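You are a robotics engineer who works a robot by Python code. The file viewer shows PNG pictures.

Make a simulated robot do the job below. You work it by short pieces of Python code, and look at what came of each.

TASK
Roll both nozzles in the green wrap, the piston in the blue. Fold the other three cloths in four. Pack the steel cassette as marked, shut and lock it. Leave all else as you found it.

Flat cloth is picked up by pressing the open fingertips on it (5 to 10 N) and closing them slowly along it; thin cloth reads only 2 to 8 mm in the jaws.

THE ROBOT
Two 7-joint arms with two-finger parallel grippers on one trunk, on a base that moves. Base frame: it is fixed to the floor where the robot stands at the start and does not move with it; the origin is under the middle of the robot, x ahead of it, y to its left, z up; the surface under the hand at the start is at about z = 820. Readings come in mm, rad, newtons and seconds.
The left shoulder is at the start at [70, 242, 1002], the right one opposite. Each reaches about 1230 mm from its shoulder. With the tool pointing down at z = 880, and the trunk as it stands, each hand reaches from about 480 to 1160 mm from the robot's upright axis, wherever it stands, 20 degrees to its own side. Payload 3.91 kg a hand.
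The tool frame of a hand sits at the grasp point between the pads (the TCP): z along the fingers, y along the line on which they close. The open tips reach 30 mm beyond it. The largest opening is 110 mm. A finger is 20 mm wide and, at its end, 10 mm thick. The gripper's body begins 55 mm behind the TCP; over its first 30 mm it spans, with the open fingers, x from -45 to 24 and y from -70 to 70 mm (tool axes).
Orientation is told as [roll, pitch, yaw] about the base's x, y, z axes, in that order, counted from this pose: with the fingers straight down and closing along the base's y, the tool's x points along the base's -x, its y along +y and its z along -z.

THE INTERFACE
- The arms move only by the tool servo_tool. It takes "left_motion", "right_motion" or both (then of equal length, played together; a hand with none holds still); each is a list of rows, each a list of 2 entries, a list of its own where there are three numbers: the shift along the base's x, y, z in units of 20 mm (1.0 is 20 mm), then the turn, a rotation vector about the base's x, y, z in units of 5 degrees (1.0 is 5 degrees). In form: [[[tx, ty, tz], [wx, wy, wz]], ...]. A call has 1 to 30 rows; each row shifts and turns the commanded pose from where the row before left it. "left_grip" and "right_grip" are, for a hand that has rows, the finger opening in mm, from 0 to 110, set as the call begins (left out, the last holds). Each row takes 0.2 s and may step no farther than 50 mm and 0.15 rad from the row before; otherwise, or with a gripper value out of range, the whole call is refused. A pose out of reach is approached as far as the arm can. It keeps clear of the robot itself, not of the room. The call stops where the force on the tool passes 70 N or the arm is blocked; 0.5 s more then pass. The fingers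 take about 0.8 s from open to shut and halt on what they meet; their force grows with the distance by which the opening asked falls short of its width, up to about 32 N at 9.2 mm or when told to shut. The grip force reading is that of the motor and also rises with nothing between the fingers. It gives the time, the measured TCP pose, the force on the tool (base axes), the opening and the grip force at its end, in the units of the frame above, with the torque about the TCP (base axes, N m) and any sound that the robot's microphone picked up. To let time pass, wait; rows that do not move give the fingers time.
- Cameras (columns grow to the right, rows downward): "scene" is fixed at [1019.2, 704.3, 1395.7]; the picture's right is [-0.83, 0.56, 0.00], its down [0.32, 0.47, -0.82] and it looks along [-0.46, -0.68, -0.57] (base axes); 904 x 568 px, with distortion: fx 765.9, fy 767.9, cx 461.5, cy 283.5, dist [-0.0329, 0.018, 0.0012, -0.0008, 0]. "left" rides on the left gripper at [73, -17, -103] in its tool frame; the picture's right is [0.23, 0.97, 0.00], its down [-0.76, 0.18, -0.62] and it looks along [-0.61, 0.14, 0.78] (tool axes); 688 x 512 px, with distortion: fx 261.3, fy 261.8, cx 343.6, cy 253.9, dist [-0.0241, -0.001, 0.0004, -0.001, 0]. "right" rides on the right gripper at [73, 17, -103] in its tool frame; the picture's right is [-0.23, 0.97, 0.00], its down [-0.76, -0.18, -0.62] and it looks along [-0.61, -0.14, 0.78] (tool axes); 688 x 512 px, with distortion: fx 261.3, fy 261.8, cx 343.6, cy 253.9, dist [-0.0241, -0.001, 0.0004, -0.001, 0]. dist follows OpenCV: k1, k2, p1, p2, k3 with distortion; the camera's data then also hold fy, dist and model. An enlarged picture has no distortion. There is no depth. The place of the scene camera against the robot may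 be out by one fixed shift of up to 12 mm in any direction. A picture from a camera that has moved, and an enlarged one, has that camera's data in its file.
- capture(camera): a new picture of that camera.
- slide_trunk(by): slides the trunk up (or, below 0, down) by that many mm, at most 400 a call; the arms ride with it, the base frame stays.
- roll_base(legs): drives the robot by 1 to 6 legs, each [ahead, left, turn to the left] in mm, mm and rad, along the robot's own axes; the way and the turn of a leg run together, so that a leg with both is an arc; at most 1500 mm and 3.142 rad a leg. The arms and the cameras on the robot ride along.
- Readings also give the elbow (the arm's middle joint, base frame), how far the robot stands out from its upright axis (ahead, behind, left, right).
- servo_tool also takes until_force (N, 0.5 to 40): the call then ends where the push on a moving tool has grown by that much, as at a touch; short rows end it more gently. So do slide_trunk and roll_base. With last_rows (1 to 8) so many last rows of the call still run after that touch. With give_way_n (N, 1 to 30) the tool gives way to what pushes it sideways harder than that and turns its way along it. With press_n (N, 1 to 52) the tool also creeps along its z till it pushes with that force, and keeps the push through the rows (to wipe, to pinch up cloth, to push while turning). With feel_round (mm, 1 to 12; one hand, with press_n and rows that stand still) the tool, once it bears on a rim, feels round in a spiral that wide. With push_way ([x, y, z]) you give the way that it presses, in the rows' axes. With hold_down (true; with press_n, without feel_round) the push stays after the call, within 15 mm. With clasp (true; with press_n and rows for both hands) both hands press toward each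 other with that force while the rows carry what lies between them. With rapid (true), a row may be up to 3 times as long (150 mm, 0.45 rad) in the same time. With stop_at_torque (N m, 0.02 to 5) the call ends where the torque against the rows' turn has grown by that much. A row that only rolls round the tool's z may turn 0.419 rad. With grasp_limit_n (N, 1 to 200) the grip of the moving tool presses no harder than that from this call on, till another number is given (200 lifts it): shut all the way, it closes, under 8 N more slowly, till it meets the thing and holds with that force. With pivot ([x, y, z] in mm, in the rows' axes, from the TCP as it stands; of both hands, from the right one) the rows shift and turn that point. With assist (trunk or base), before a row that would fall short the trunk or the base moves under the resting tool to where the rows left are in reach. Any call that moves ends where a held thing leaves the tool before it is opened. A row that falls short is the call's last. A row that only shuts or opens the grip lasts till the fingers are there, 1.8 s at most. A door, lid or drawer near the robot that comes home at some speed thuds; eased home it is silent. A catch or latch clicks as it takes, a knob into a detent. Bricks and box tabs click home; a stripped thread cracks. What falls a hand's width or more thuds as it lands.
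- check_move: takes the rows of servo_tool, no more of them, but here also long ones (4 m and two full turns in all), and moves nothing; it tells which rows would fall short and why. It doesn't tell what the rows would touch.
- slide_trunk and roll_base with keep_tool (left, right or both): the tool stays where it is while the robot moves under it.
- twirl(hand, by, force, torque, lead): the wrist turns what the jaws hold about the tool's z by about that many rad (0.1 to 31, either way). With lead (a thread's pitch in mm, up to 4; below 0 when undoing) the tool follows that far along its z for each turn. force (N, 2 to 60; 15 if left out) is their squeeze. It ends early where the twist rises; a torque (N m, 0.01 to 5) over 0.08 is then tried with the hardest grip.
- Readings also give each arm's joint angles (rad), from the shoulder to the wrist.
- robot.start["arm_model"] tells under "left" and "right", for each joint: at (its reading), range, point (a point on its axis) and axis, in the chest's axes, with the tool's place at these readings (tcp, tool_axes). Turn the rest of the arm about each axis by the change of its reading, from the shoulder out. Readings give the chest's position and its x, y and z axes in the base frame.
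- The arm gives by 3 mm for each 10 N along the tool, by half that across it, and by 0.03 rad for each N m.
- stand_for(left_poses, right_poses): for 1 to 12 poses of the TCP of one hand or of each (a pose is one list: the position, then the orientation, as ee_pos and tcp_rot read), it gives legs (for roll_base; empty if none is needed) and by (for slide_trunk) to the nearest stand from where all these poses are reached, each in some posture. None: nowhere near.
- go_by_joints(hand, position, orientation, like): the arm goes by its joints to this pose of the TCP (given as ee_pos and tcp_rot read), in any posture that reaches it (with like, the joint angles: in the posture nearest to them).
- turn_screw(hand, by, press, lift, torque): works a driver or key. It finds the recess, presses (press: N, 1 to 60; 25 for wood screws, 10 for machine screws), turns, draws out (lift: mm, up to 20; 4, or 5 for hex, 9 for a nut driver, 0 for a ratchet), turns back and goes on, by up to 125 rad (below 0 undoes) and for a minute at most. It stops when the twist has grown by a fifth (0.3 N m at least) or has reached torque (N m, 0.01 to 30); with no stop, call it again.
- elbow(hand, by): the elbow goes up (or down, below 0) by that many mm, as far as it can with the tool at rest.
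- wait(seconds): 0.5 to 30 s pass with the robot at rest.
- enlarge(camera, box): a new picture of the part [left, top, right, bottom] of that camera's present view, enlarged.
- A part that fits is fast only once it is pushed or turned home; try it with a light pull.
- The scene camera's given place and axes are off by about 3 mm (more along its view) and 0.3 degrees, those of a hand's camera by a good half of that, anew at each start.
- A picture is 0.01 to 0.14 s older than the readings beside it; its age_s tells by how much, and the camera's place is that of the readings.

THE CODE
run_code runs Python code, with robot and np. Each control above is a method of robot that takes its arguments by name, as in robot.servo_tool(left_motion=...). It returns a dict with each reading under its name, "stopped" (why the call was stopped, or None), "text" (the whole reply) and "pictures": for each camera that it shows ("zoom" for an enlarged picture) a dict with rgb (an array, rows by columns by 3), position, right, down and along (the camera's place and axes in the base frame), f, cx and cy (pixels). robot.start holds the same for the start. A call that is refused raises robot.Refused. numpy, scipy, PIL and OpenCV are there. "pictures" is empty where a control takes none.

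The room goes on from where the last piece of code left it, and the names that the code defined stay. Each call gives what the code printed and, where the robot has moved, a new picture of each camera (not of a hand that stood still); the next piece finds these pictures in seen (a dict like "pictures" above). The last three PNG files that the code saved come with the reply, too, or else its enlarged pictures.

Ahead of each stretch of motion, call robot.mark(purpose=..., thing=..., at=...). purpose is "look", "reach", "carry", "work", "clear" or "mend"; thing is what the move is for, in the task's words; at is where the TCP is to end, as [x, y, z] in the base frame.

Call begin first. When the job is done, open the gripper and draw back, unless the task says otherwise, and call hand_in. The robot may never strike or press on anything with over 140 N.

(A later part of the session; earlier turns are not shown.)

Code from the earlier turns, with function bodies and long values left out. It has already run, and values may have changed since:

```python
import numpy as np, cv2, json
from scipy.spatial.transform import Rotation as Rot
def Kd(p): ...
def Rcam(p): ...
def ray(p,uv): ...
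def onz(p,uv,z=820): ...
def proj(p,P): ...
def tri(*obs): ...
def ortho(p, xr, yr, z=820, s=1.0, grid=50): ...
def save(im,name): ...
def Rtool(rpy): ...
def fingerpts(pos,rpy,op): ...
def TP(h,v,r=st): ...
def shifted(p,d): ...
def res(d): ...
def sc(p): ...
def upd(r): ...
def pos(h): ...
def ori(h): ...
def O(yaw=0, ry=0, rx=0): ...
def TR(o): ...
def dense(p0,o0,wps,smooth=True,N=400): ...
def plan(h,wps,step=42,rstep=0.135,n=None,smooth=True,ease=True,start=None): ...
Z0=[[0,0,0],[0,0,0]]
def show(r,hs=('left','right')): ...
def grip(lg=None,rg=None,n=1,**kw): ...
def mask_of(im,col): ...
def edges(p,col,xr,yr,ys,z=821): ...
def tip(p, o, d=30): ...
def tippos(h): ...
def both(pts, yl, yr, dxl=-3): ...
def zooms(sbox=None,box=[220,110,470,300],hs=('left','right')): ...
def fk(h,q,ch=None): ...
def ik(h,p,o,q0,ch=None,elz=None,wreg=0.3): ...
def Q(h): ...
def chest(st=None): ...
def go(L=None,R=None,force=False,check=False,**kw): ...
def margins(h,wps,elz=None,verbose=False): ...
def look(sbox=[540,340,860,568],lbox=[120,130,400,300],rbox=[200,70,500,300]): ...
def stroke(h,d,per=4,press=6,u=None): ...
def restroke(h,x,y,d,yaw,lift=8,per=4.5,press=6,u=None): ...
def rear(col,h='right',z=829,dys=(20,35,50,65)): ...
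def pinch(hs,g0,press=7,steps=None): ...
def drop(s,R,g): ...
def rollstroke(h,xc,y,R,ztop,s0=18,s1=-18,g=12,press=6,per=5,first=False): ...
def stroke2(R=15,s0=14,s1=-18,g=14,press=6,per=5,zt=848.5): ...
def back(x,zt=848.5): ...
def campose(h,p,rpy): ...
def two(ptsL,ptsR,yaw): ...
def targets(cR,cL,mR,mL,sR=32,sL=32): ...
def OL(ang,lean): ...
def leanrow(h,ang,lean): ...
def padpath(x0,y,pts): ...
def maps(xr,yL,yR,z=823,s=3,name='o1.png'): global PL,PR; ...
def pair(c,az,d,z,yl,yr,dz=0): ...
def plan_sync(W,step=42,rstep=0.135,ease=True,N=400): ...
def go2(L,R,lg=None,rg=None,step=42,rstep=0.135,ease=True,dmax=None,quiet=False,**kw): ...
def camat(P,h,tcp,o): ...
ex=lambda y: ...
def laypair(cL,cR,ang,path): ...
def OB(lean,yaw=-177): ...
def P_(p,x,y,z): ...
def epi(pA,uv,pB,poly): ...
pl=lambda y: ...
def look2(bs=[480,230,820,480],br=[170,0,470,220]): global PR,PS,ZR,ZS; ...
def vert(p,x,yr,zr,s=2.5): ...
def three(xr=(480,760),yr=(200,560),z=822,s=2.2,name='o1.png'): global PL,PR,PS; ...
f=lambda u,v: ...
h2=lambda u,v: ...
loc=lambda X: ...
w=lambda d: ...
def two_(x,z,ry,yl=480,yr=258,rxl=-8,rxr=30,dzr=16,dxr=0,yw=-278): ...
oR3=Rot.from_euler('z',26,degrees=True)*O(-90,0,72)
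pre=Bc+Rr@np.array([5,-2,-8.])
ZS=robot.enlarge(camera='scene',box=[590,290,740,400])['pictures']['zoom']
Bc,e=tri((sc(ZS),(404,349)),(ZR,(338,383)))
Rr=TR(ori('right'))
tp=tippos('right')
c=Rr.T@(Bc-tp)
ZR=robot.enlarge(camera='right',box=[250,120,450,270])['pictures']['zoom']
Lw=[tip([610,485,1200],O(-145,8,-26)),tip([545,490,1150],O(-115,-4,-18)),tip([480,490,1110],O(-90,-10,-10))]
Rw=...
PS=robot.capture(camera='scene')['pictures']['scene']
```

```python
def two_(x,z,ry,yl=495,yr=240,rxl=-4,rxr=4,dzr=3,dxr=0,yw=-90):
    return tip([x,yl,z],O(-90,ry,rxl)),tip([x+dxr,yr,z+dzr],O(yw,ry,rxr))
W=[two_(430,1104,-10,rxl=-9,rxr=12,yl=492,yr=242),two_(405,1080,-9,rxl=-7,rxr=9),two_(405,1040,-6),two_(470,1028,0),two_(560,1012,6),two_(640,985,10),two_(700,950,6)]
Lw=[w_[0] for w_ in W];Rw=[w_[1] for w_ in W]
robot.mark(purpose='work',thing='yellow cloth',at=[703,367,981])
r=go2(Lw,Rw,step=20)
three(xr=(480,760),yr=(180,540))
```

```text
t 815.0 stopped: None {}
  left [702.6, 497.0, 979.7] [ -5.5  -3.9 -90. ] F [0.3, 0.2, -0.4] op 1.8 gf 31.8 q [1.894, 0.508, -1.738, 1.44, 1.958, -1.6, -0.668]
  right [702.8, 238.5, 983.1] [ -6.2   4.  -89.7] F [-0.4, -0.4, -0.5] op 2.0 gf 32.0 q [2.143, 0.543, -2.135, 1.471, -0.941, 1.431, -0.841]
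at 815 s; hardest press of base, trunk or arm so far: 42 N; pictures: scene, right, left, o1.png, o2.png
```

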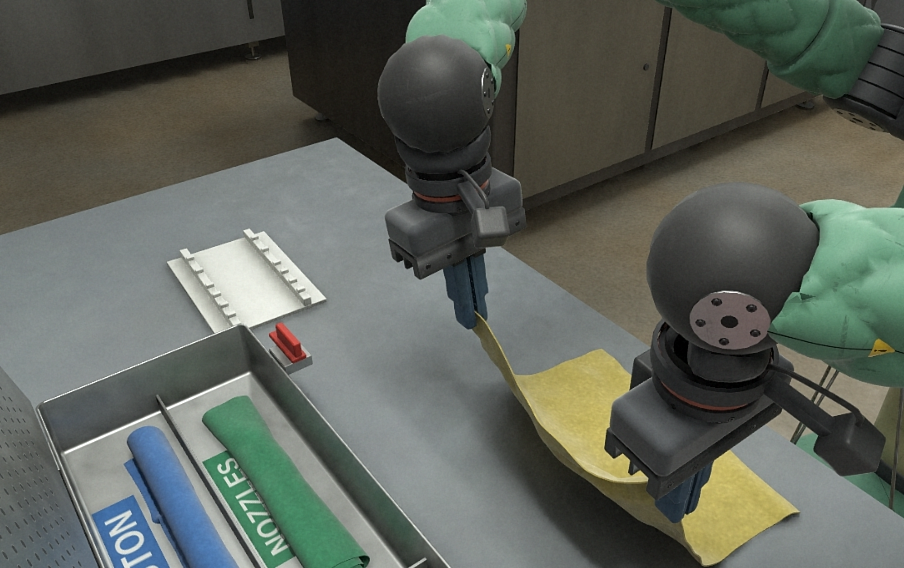

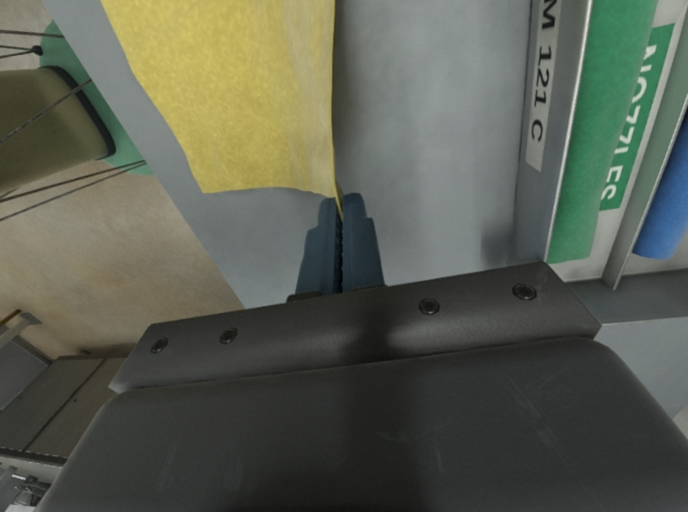

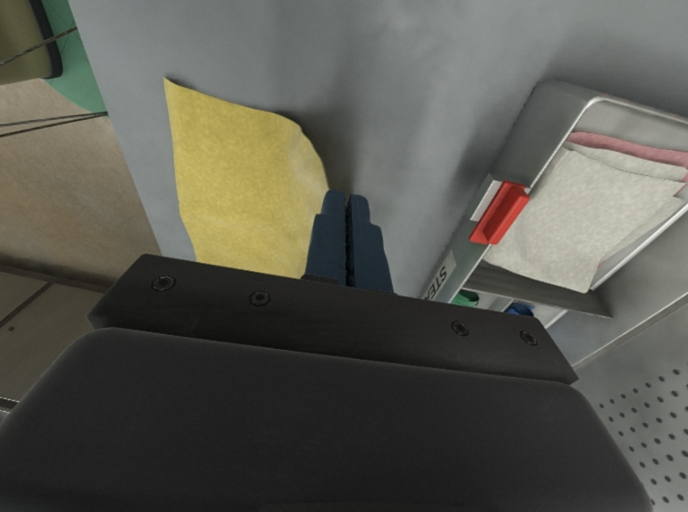

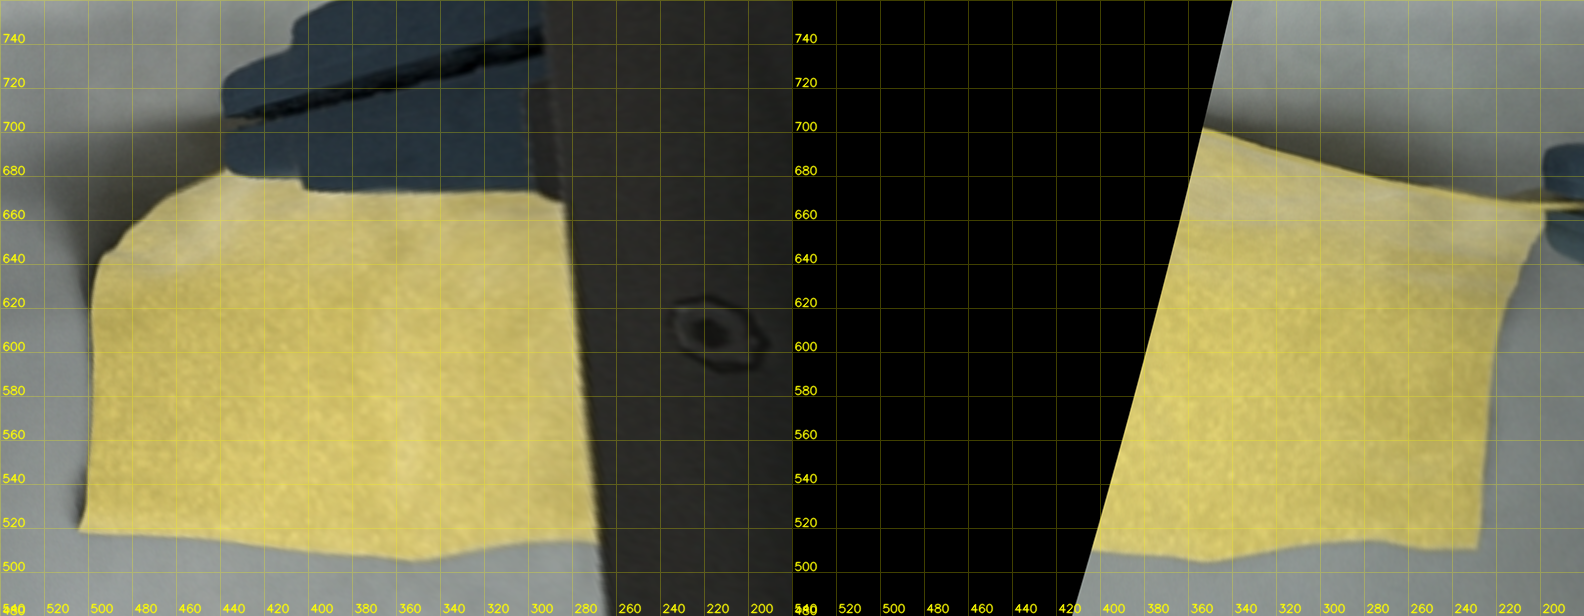

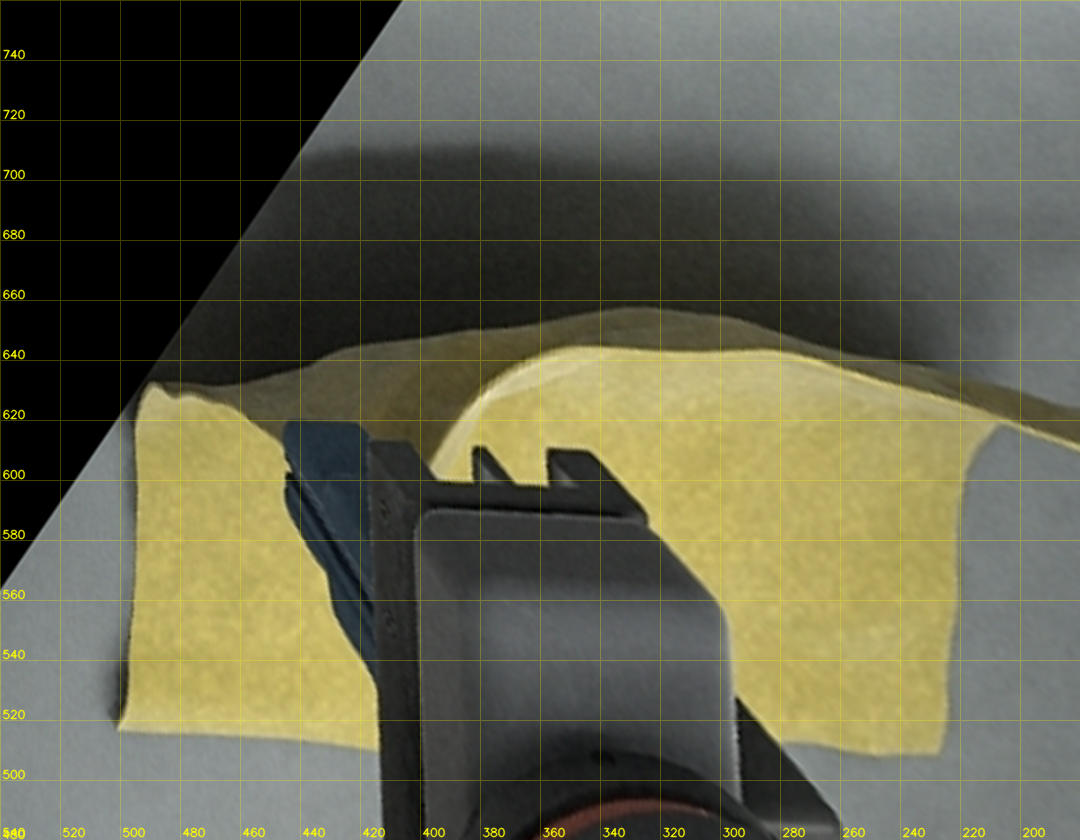

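```python
k=dict(yl=497,yr=235,rxl=-2,rxr=2)
W=[two_(675,944,-6,dxr=-2,**k),two_(632,928,-18,dxr=-5,**k),two_(592,903,-28,dxr=-8,**k),two_(563,870,-35,dxr=-10,**k)]
Lw=[w_[0] for w_ in W];Rw=[w_[1] for w_ in W]
print(margins('left',Lw),margins('right',Rw))
robot.mark(purpose='work',thing='yellow cloth',at=[518,366,855])
r=go2(Lw,Rw,step=16)
three(xr=(460,720),yr=(180,540))
```

```text
((0.32, 4), 0.0, 1123) ((0.25, 4), 0.0, 1123)
t 819.0 stopped: None {}
  left [545.4, 497.9, 894.5] [ 34.6  -1.9 -90.3] F [-0.2, -0.1, -0.3] op 1.8 gf 32.0 q [1.95, 0.726, -1.885, 2.19, 1.145, -1.269, -0.014]
  right [535.6, 234.3, 897.4] [ 35.2   2.2 -89.9] F [-0.4, 0.9, 0.4] op 2.0 gf 31.8 q [2.185, 0.829, -2.157, 2.258, -1.979, 1.103, -0.017]
at 819 s; hardest press of base, trunk or arm so far: 42 N; pictures: scene, right, left, o1.png, o2.png
```

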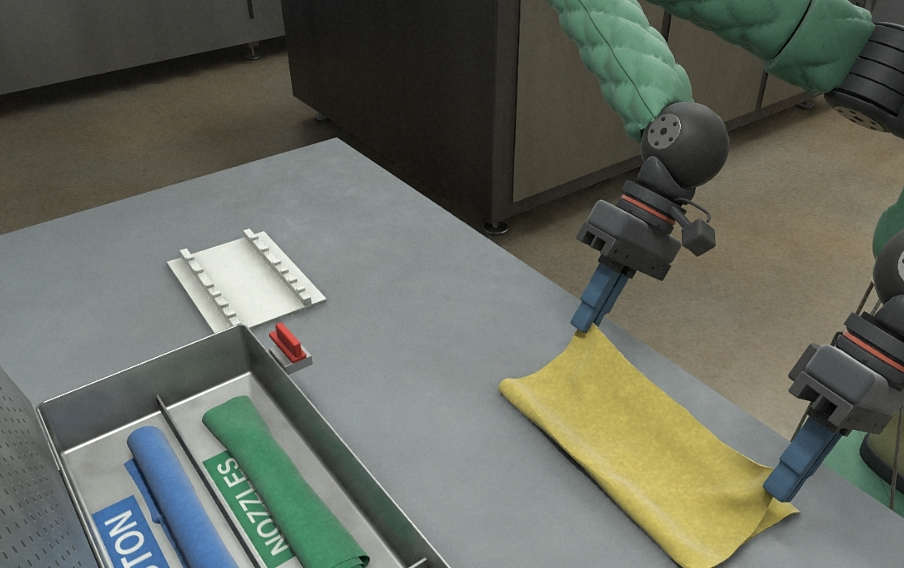

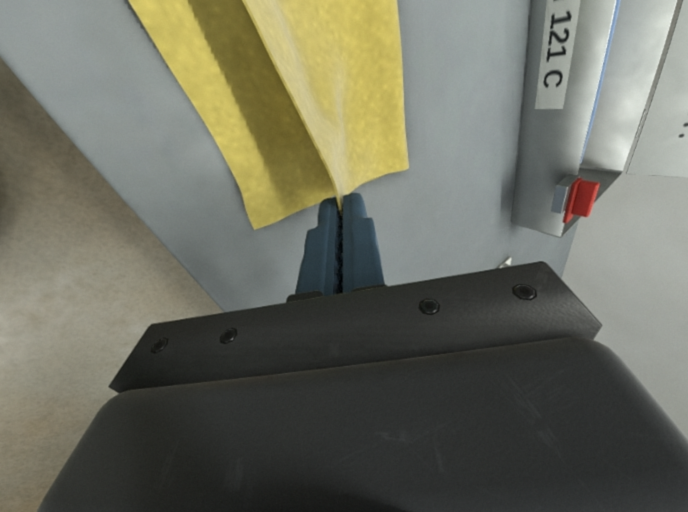

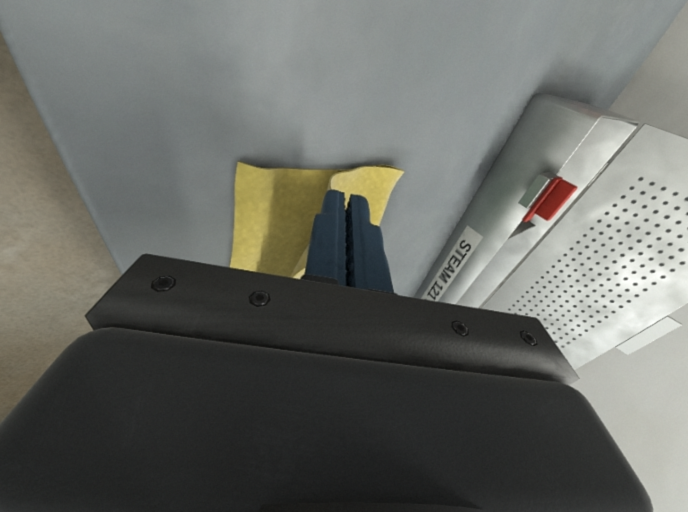

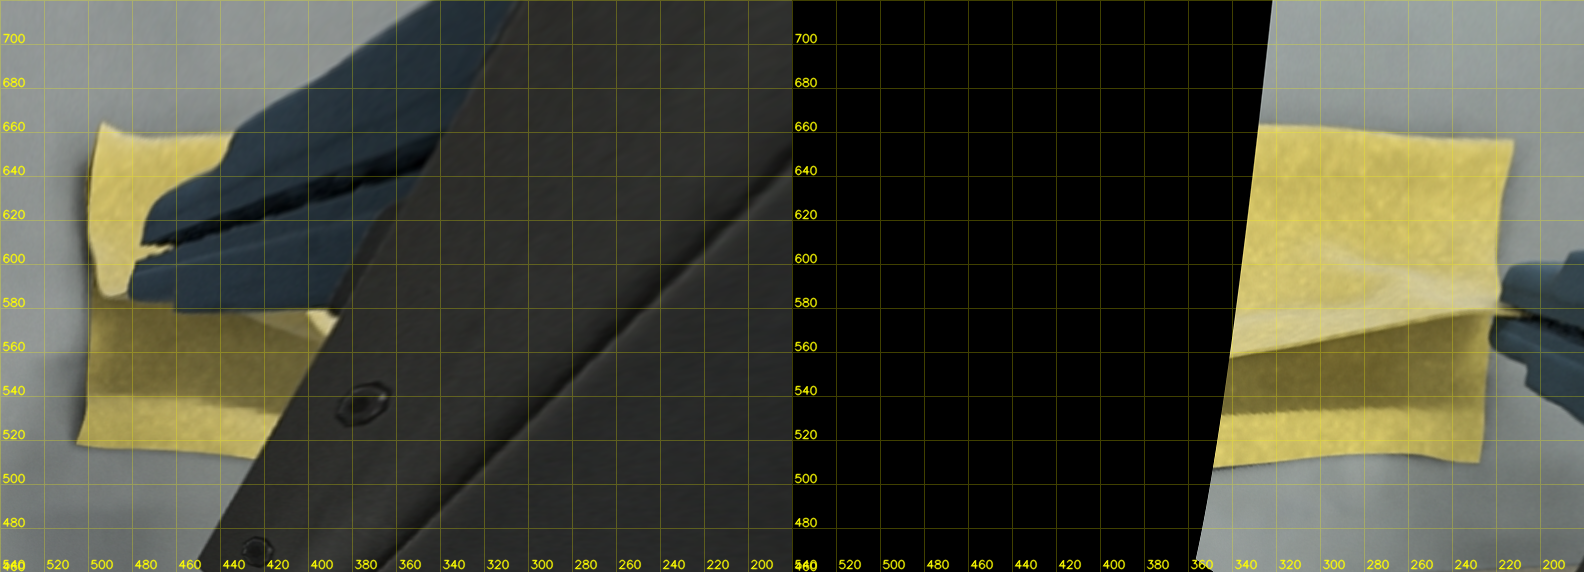

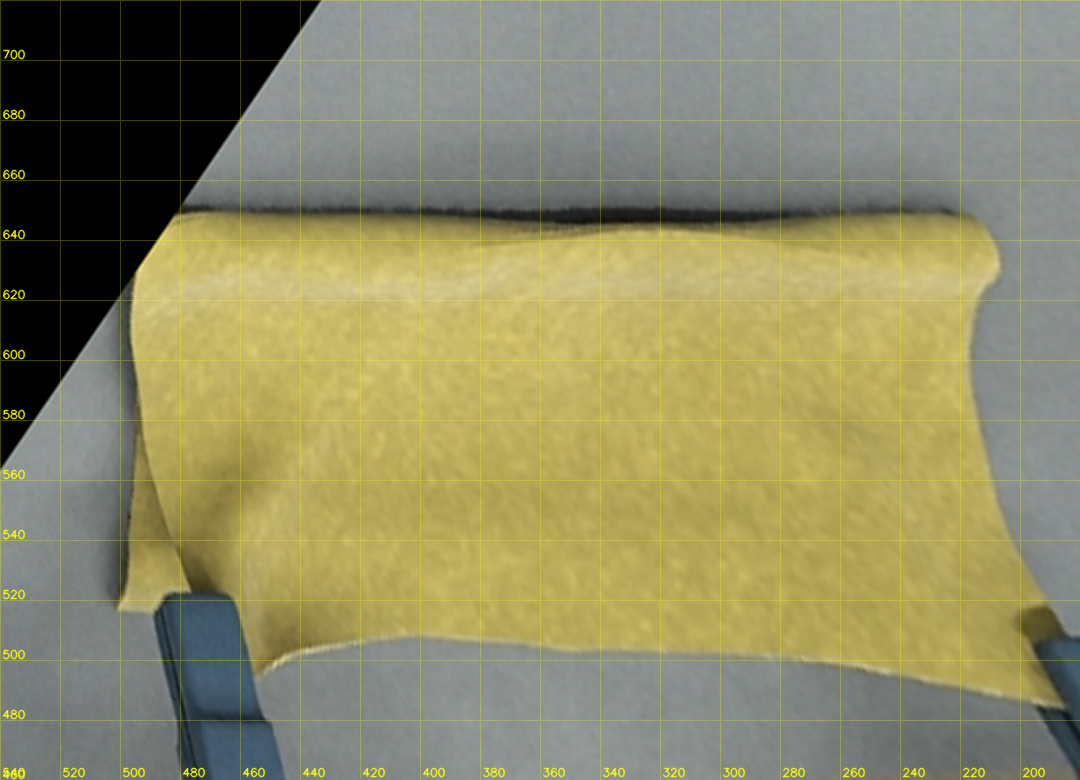

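```python
k=dict(yl=498,yr=234,rxl=-2,rxr=2,dzr=0)
W=[two_(551,852,-40,dxr=-10,**k),two_(542,836,-44,dxr=-11,**k)]
Lw=[w_[0] for w_ in W];Rw=[w_[1] for w_ in W]
print(margins('left',Lw),margins('right',Rw))
r=go2(Lw,Rw,step=10)
robot.mark(purpose='clear',thing='yellow cloth',at=[480,366,920])
r=grip(lg=12,rg=12,n=2)
k=dict(rxl=-2,rxr=2,dzr=0)
W=[two_(522,842,-44,dxr=-11,yl=503,yr=229,**k),two_(503,858,-40,dxr=-8,yl=510,yr=222,**k),two_(515,915,-22,dxr=0,yl=500,yr=215,**k)]
Lw=[w_[0] for w_ in W];Rw=[w_[1] for w_ in W]
print(margins('left',Lw),margins('right',Rw))
r=go2(Lw,Rw,step=16)
three(xr=(460,720),yr=(180,540))
```

```text
((0.21, 4), 0.0, 1123) ((0.15, 4), 0.0, 1123)
t 820.7 stopped: None {}
  left [521.5, 499.7, 857.2] [ 44.   -2.1 -89.7] F [-0.3, 0.0, -0.1] op 1.8 gf 32.1 q [1.888, 0.733, -1.929, 2.299, 0.85, -1.316, 0.166]
  right [510.4, 232.4, 857.9] [ 43.8   2.2 -90. ] F [-0.4, 1.2, 0.6] op 2.0 gf 32.2 q [2.114, 0.848, -2.19, 2.365, -2.295, 1.155, 0.183]
t 821.4 stopped: None {}
  left [521.3, 499.2, 857.5] [ 43.9  -2.  -90.2] F [-0.3, -0.3, 0.0] op 11.8 gf 0.0 q [1.888, 0.735, -1.929, 2.299, 0.852, -1.309, 0.157]
  right [510.6, 232.5, 857.4] [ 43.7   2.2 -90. ] F [-0.4, 1.2, 0.8] op 11.9 gf 0.0 q [2.112, 0.848, -2.19, 2.363, -2.295, 1.154, 0.183]
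((0.15, 4), 0.0, 1123) ((0.09, 4), 0.0, 1123)
t 823.8 stopped: None {}
  left [504.3, 500.7, 943.0] [ 22.1  -1.9 -89.6] F [0.1, 0.1, -0.2] op 11.8 gf 0.1 q [2.021, 0.74, -1.819, 2.178, 1.487, -1.342, -0.119]
  right [503.8, 213.9, 943.3] [ 22.2   2.  -90.1] F [-0.5, 0.6, 0.1] op 11.9 gf 0.1 q [2.276, 0.874, -2.124, 2.225, -1.595, 1.178, -0.244]
at 824 s; hardest press of base, trunk or arm so far: 42 N; pictures: scene, right, left, o1.png, o2.png
```

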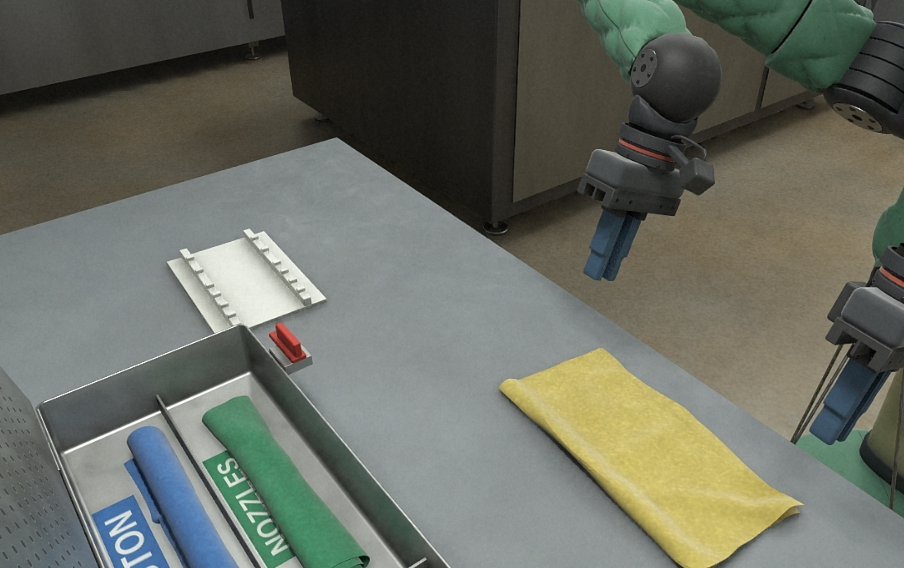

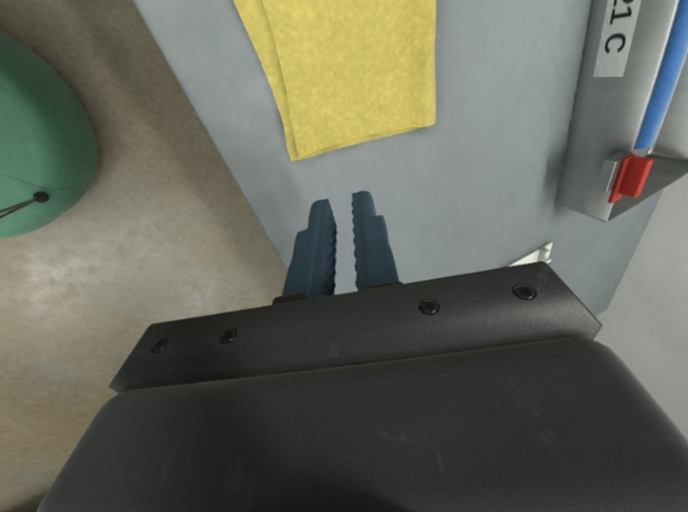

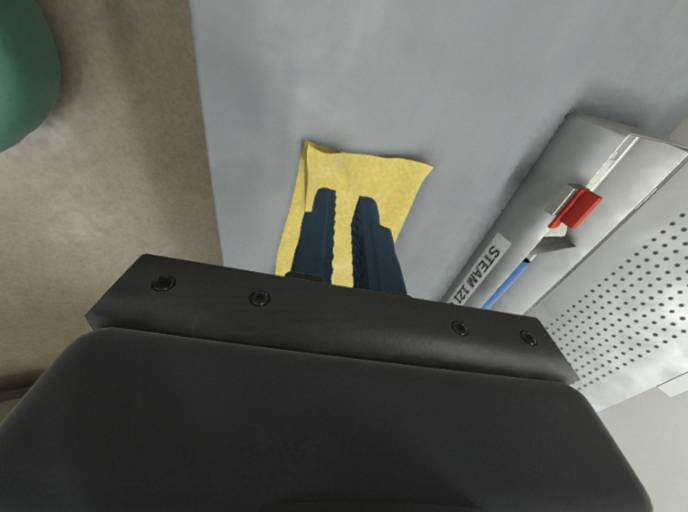

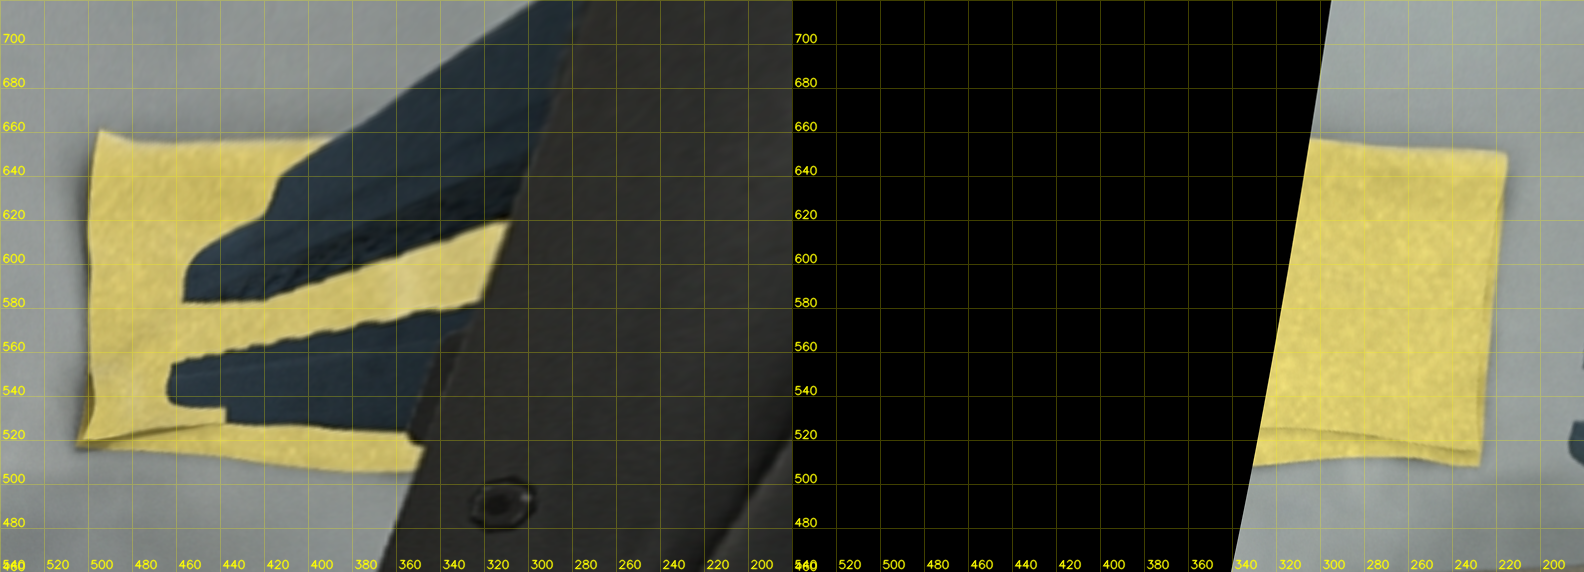

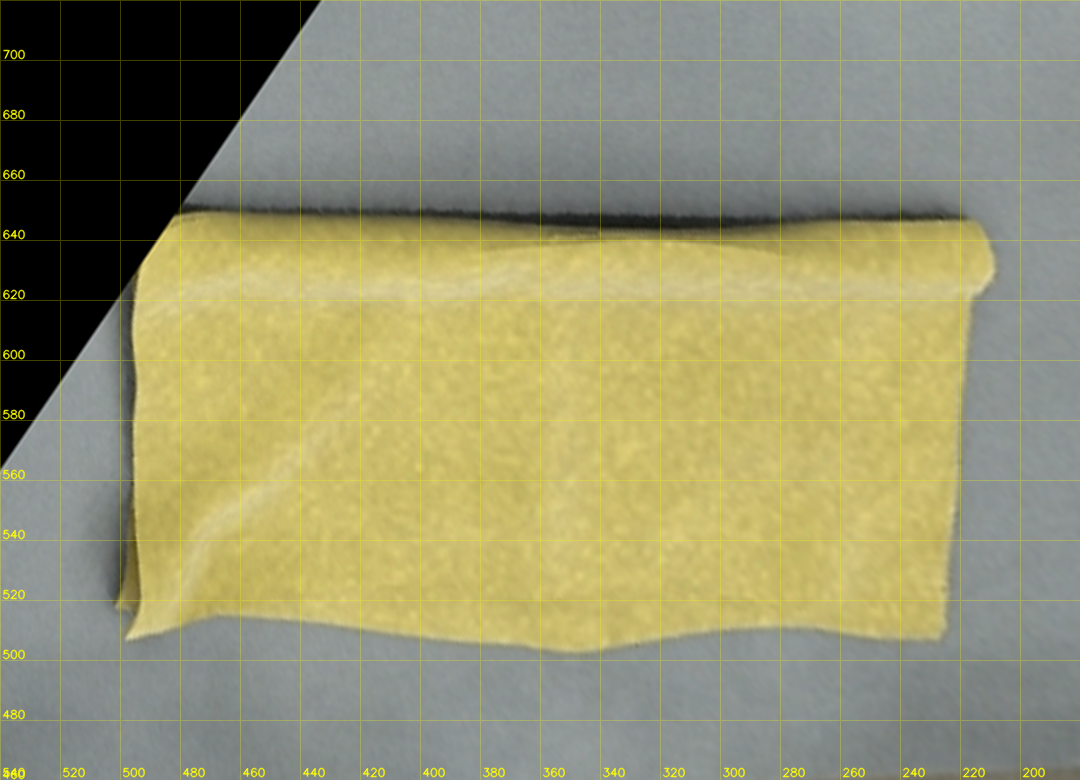

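```python
robot.mark(purpose='reach',thing='yellow cloth',at=[583,361,856])
r=upd(robot.roll_base(legs=[[205,50,0]]));print(r['robot x, y, heading'],tippos('left'),tippos('right'))
oP=O(-1.5)
Rw=[tip([640,320,905],O(-45,-8)),tip([585,359,865],O(-4,-1)),tip([583,361,842],oP)]
Lw=[tip([690,600,950],O(-90,-15,-10)),tip([640,650,985],O(-90,-8,-25)),tip([610,665,990],O(-90,-4,-35))]
print(margins('left',Lw),margins('right',Rw))
for yw in(3,-177):
    pb=[tip([583,361,850],O(yw-4.5)),tip([600,380,990],O(yw-4.5,0,4)),tip([800,620,1030],OB(8,yw)),tip([925,630,985],OB(8,yw)),tip([930,590,965],OB(12,yw)),tip([933,535,935],OB(20,yw)),tip([936,480,890],OB(30,yw)),tip([937,440,862],OB(40,yw))]
    print(yw,margins('right',Rw[:1]+pb if yw==3 else pb))
```

```text
[43.2, 450.7, 0.014] [717.1315955  555.40567232 916.03376174] [717.87613626 270.49179173 916.35833687]
((0.27, 4), 0.0, 1122) ((0.2, 4), 0.0, 1123)
3 ((0.2, 4), 0.0, 1122)
-177 ((0.17, 4), 0.0, 1122)
at 826 s; hardest press of base, trunk or arm so far: 42 N; pictures: scene, right, left
```

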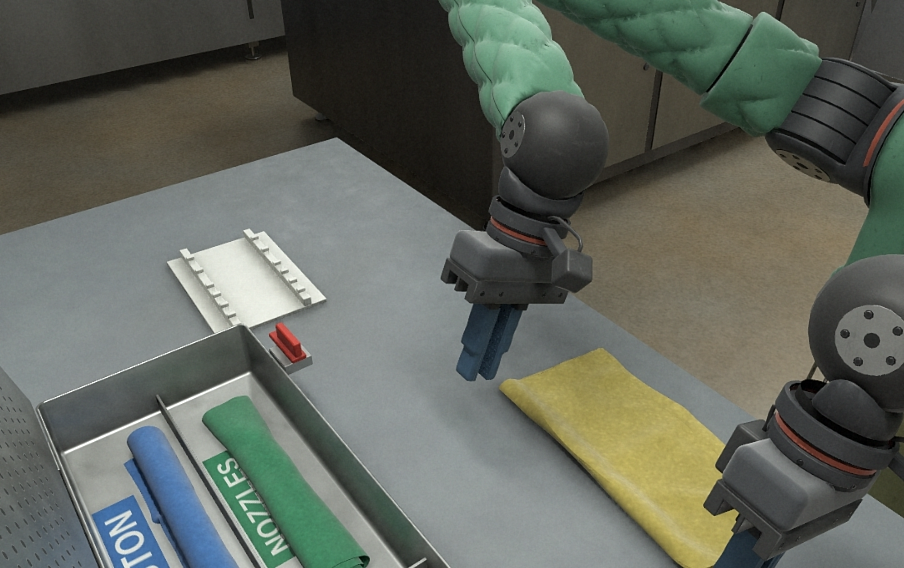

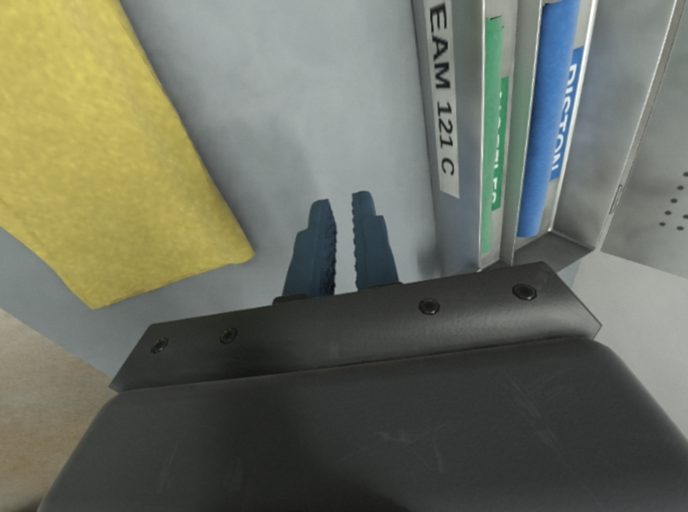

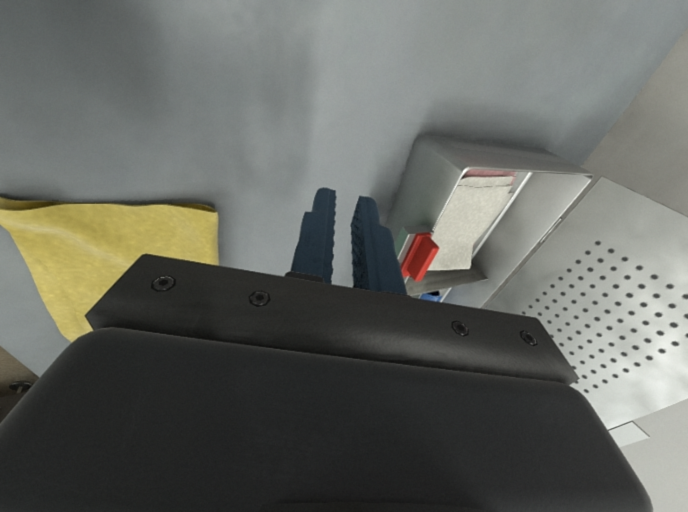

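```python
Lw=[tip([700,620,950],O(-78,-18,-8)),tip([660,710,975],O(-62,-16,-16)),tip([640,760,980],O(-50,-15,-20))]
r=go2(Lw,Rw,rg=72,lg=30,step=26)
PR=robot.capture(camera='right')['pictures']['right'];PS=robot.capture(camera='scene')['pictures']['scene']
save(ortho(PR,(480,690),(190,530),z=824,s=4,grid=20),'o1.png');print(tippos('right'))
```

```text
t 830.5 stopped: None {}
  left [632.9, 770.1, 1006.6] [ -2.1 -24.7 -46.7] F [-0.3, -0.2, 0.2] op 29.8 gf 0.0 q [2.056, 1.297, -1.702, 2.246, 1.857, -1.314, 0.129]
  right [583.8, 360.1, 871.3] [-0.1  0.  -1.4] F [-0.2, -0.2, -0.3] op 71.8 gf 0.2 q [2.103, 0.721, -2.007, 2.314, -1.323, 1.262, -1.634]
[583.79856014 360.04001732 841.30006   ]
at 830 s; hardest press of base, trunk or arm so far: 42 N; pictures: scene, right, left, o1.png
```

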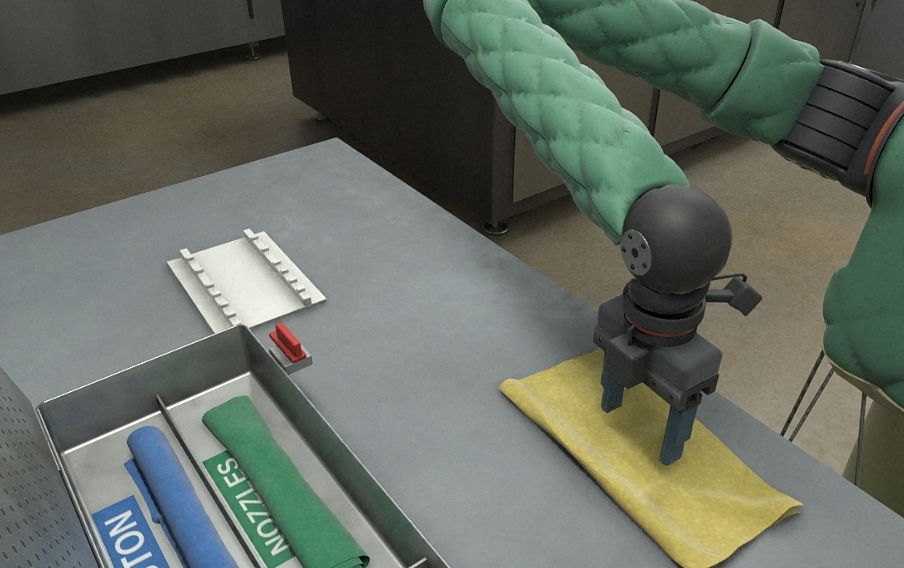

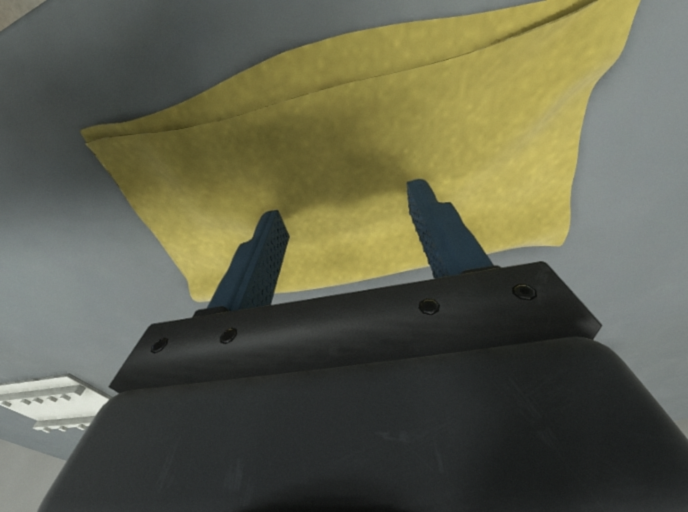

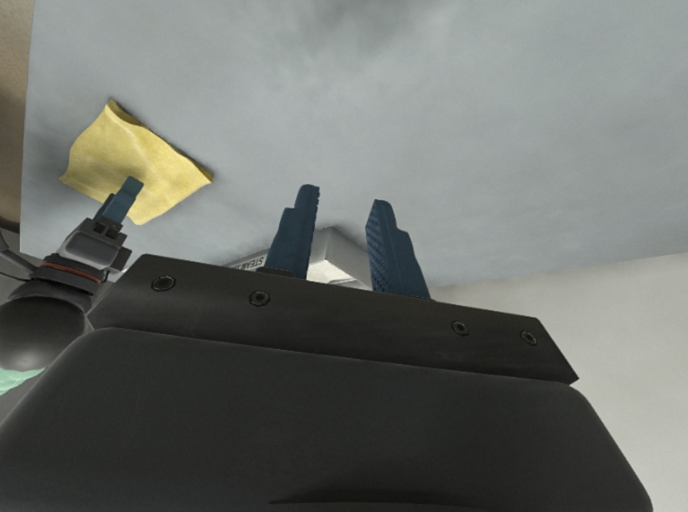

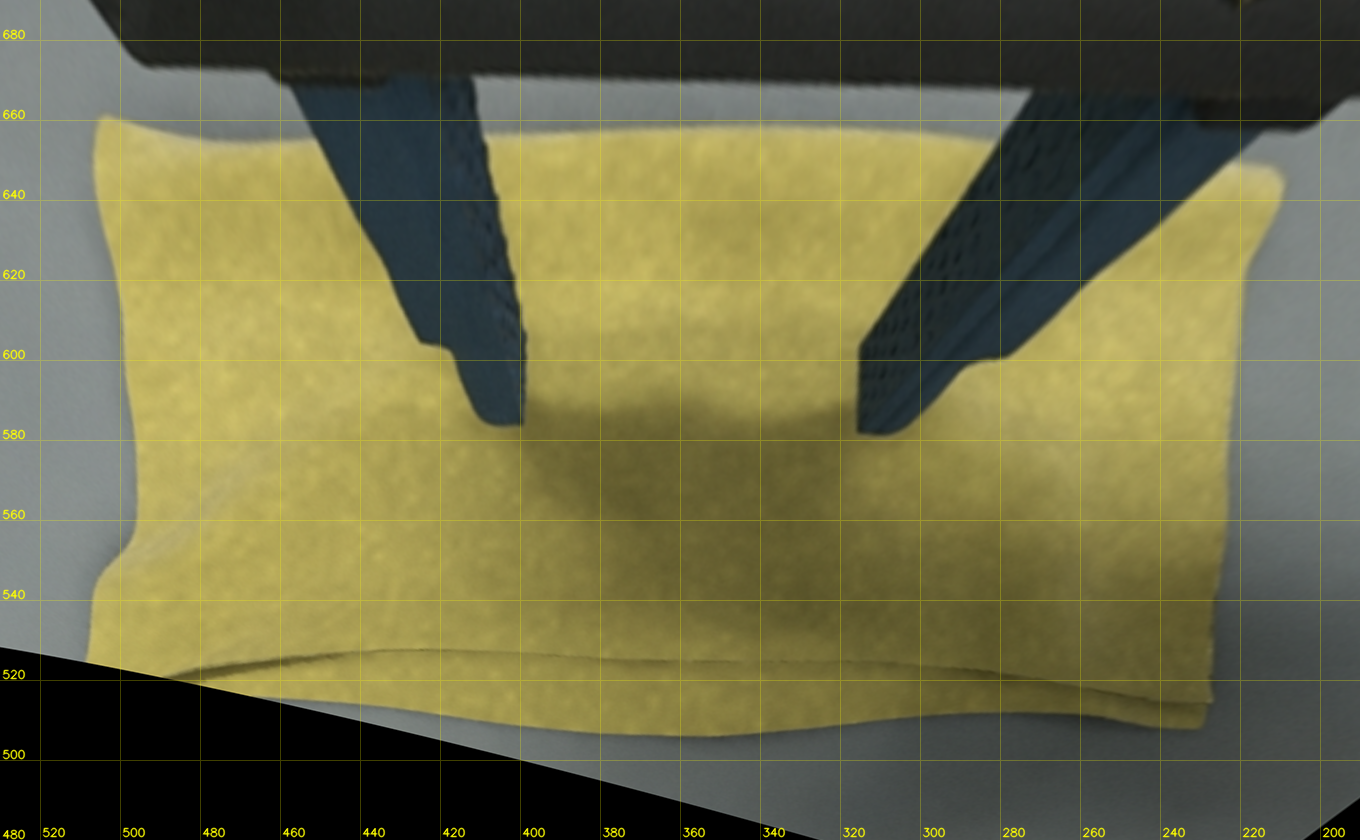

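```python
robot.mark(purpose='work',thing='yellow cloth',at=[583,360,855])
r=go(R=[tip([582,360,825.5],oP)],step=8,quiet=True)
r=grip(rg=72,n=4,press_n=9)
for g in(65,57,49,41,33):
    r=upd(robot.servo_tool(right_motion=[Z0],right_grip=float(g),press_n=9))
show(r,('right',))
ZR=robot.enlarge(camera='right',box=[120,0,600,330])['pictures']['zoom'];save(cv2.resize(ZR['rgb'],None,fx=2,fy=2,interpolation=cv2.INTER_CUBIC),'r.png')
ZS=robot.enlarge(camera='scene',box=[490,340,850,568])['pictures']['zoom'];save(ZS['rgb'],'zs.png')
```

```text
t 832.3 stopped: None {}
  right [582.3, 360.9, 851.8] [ 0.   0.  -1.5] F [-1.8, -1.5, 9.8] op 71.8 gf 0.1 q [2.073, 0.717, -2.019, 2.32, -1.365, 1.246, -1.616]
t 835.5 stopped: None {}
  right [582.5, 360.7, 851.9] [ 0.   0.1 -1.4] F [-0.8, 0.0, 8.7] op 32.8 gf 1.0 q [2.073, 0.717, -2.019, 2.32, -1.363, 1.248, -1.618]
at 836 s; hardest press of base, trunk or arm so far: 42 N; pictures: scene, right, r.png, zs.png
```

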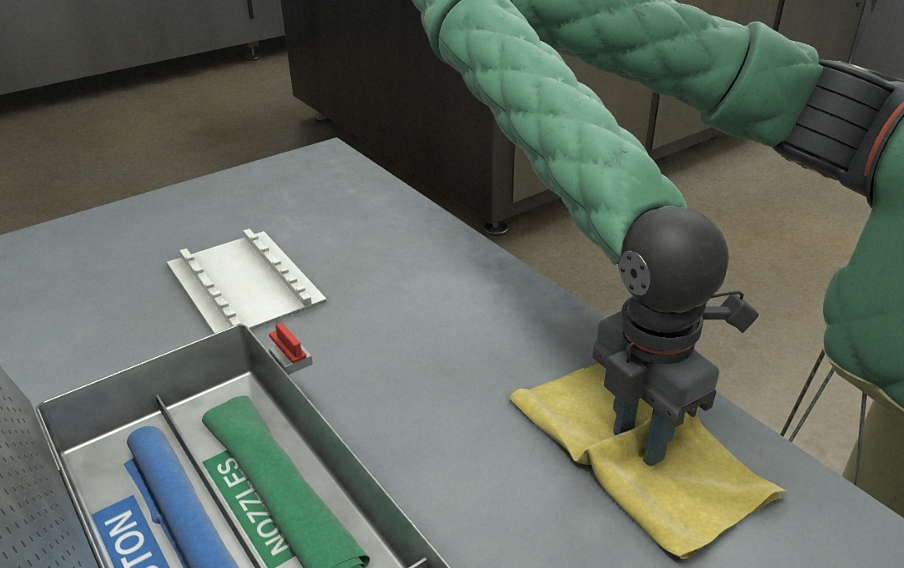

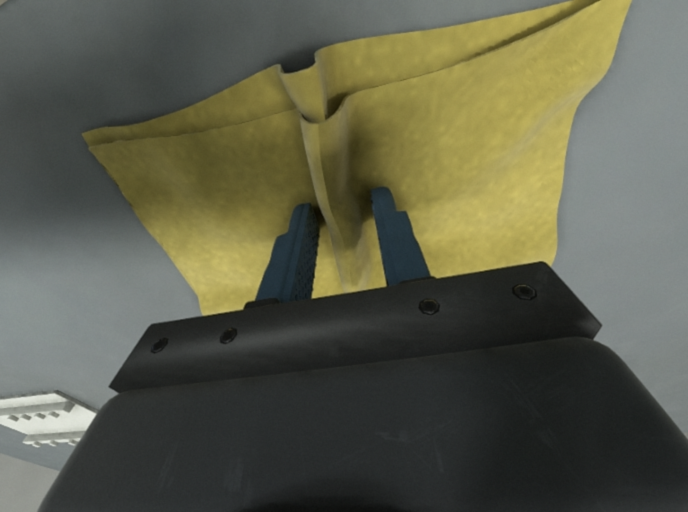

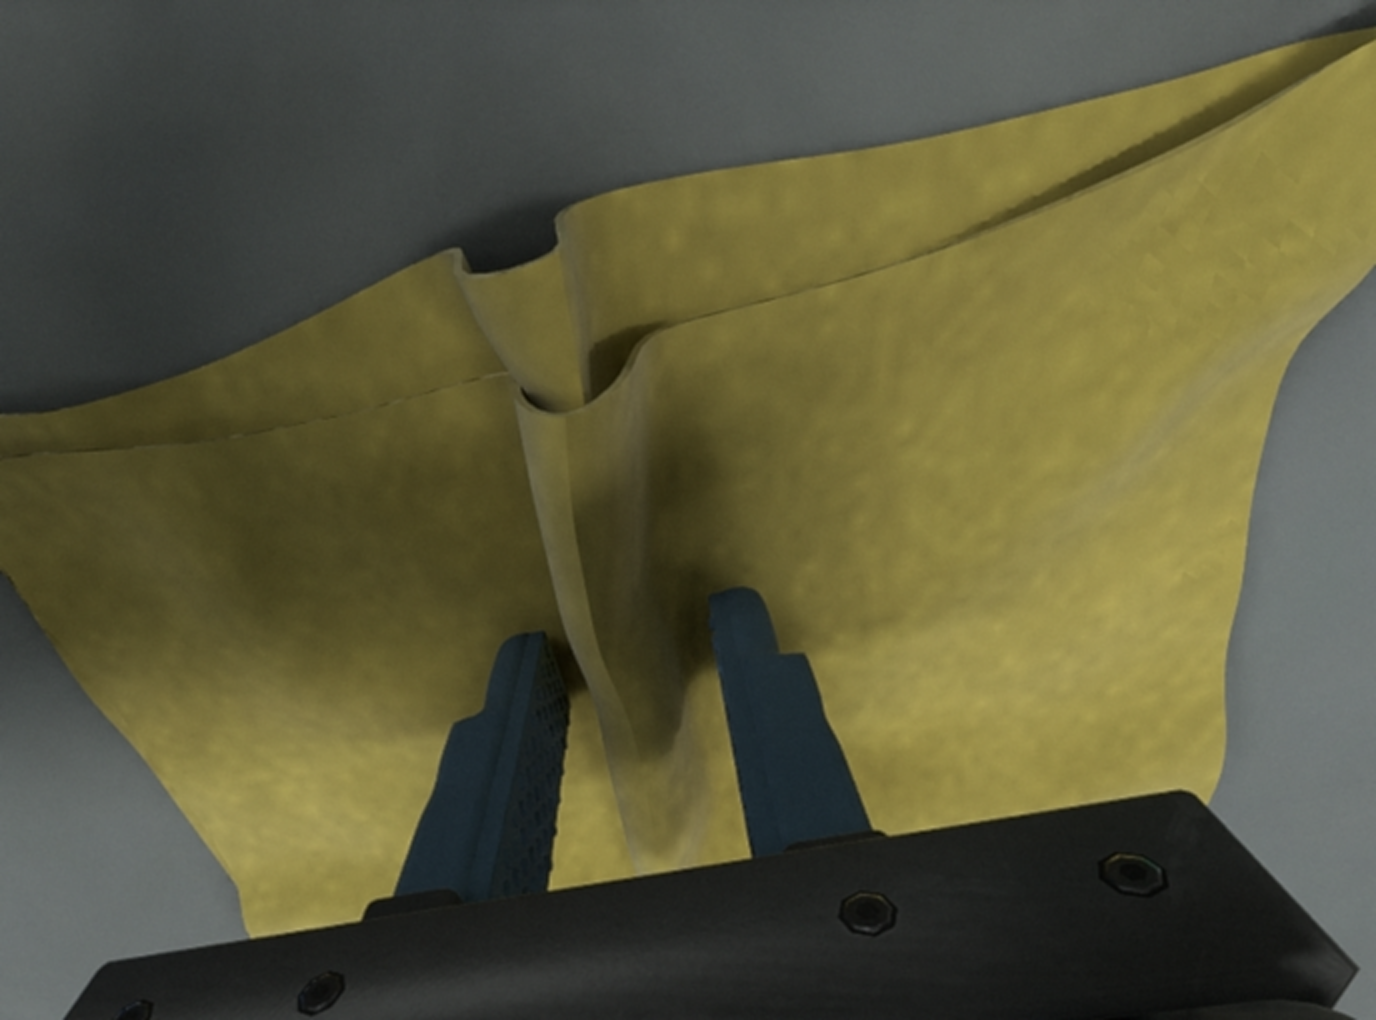

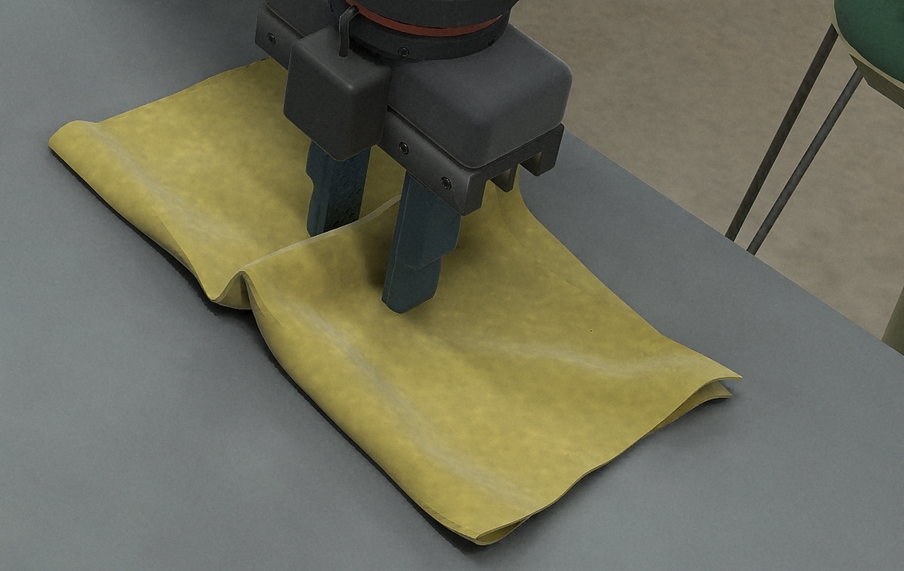

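```python
for g in(25,17,10):
    r=upd(robot.servo_tool(right_motion=[Z0],right_grip=float(g),press_n=9));print(g,r['right_opening'],r['right_finger_force'])
r=grip(rg=0,n=2,press_n=9)
ZR=robot.enlarge(camera='right',box=[120,0,600,330])['pictures']['zoom'];save(ZR['rgb'],'r0.png')
robot.mark(purpose='work',thing='yellow cloth',at=[583,361,900])
r=go(R=[tip([582.5,361,868],oP)],rg=0,step=10)
ZR=robot.enlarge(camera='right',box=[120,0,600,330])['pictures']['zoom'];save(cv2.resize(ZR['rgb'],None,fx=2,fy=2,interpolation=cv2.INTER_CUBIC),'r.png')
ZS=robot.enlarge(camera='scene',box=[490,340,850,568])['pictures']['zoom'];save(ZS['rgb'],'zs.png')
```

```text
25 25.1 0.8
17 17.8 2.6
10 13.2 10.5
t 838.2 stopped: None {}
  right [582.2, 360.8, 852.1] [ 0.1 -0.2 -1.5] F [-1.7, 0.5, 8.6] op 9.9 gf 32.0 q [2.072, 0.719, -2.016, 2.321, -1.367, 1.248, -1.614]
t 839.9 stopped: None {}
  right [582.9, 360.6, 894.4] [ 0.2  0.3 -1.5] F [-0.1, 0.1, -0.1] op 3.6 gf 13.0 q [2.121, 0.733, -1.972, 2.306, -1.278, 1.293, -1.649]
at 840 s; hardest press of base, trunk or arm so far: 42 N; pictures: scene, right, r0.png, r.png, zs.png
```

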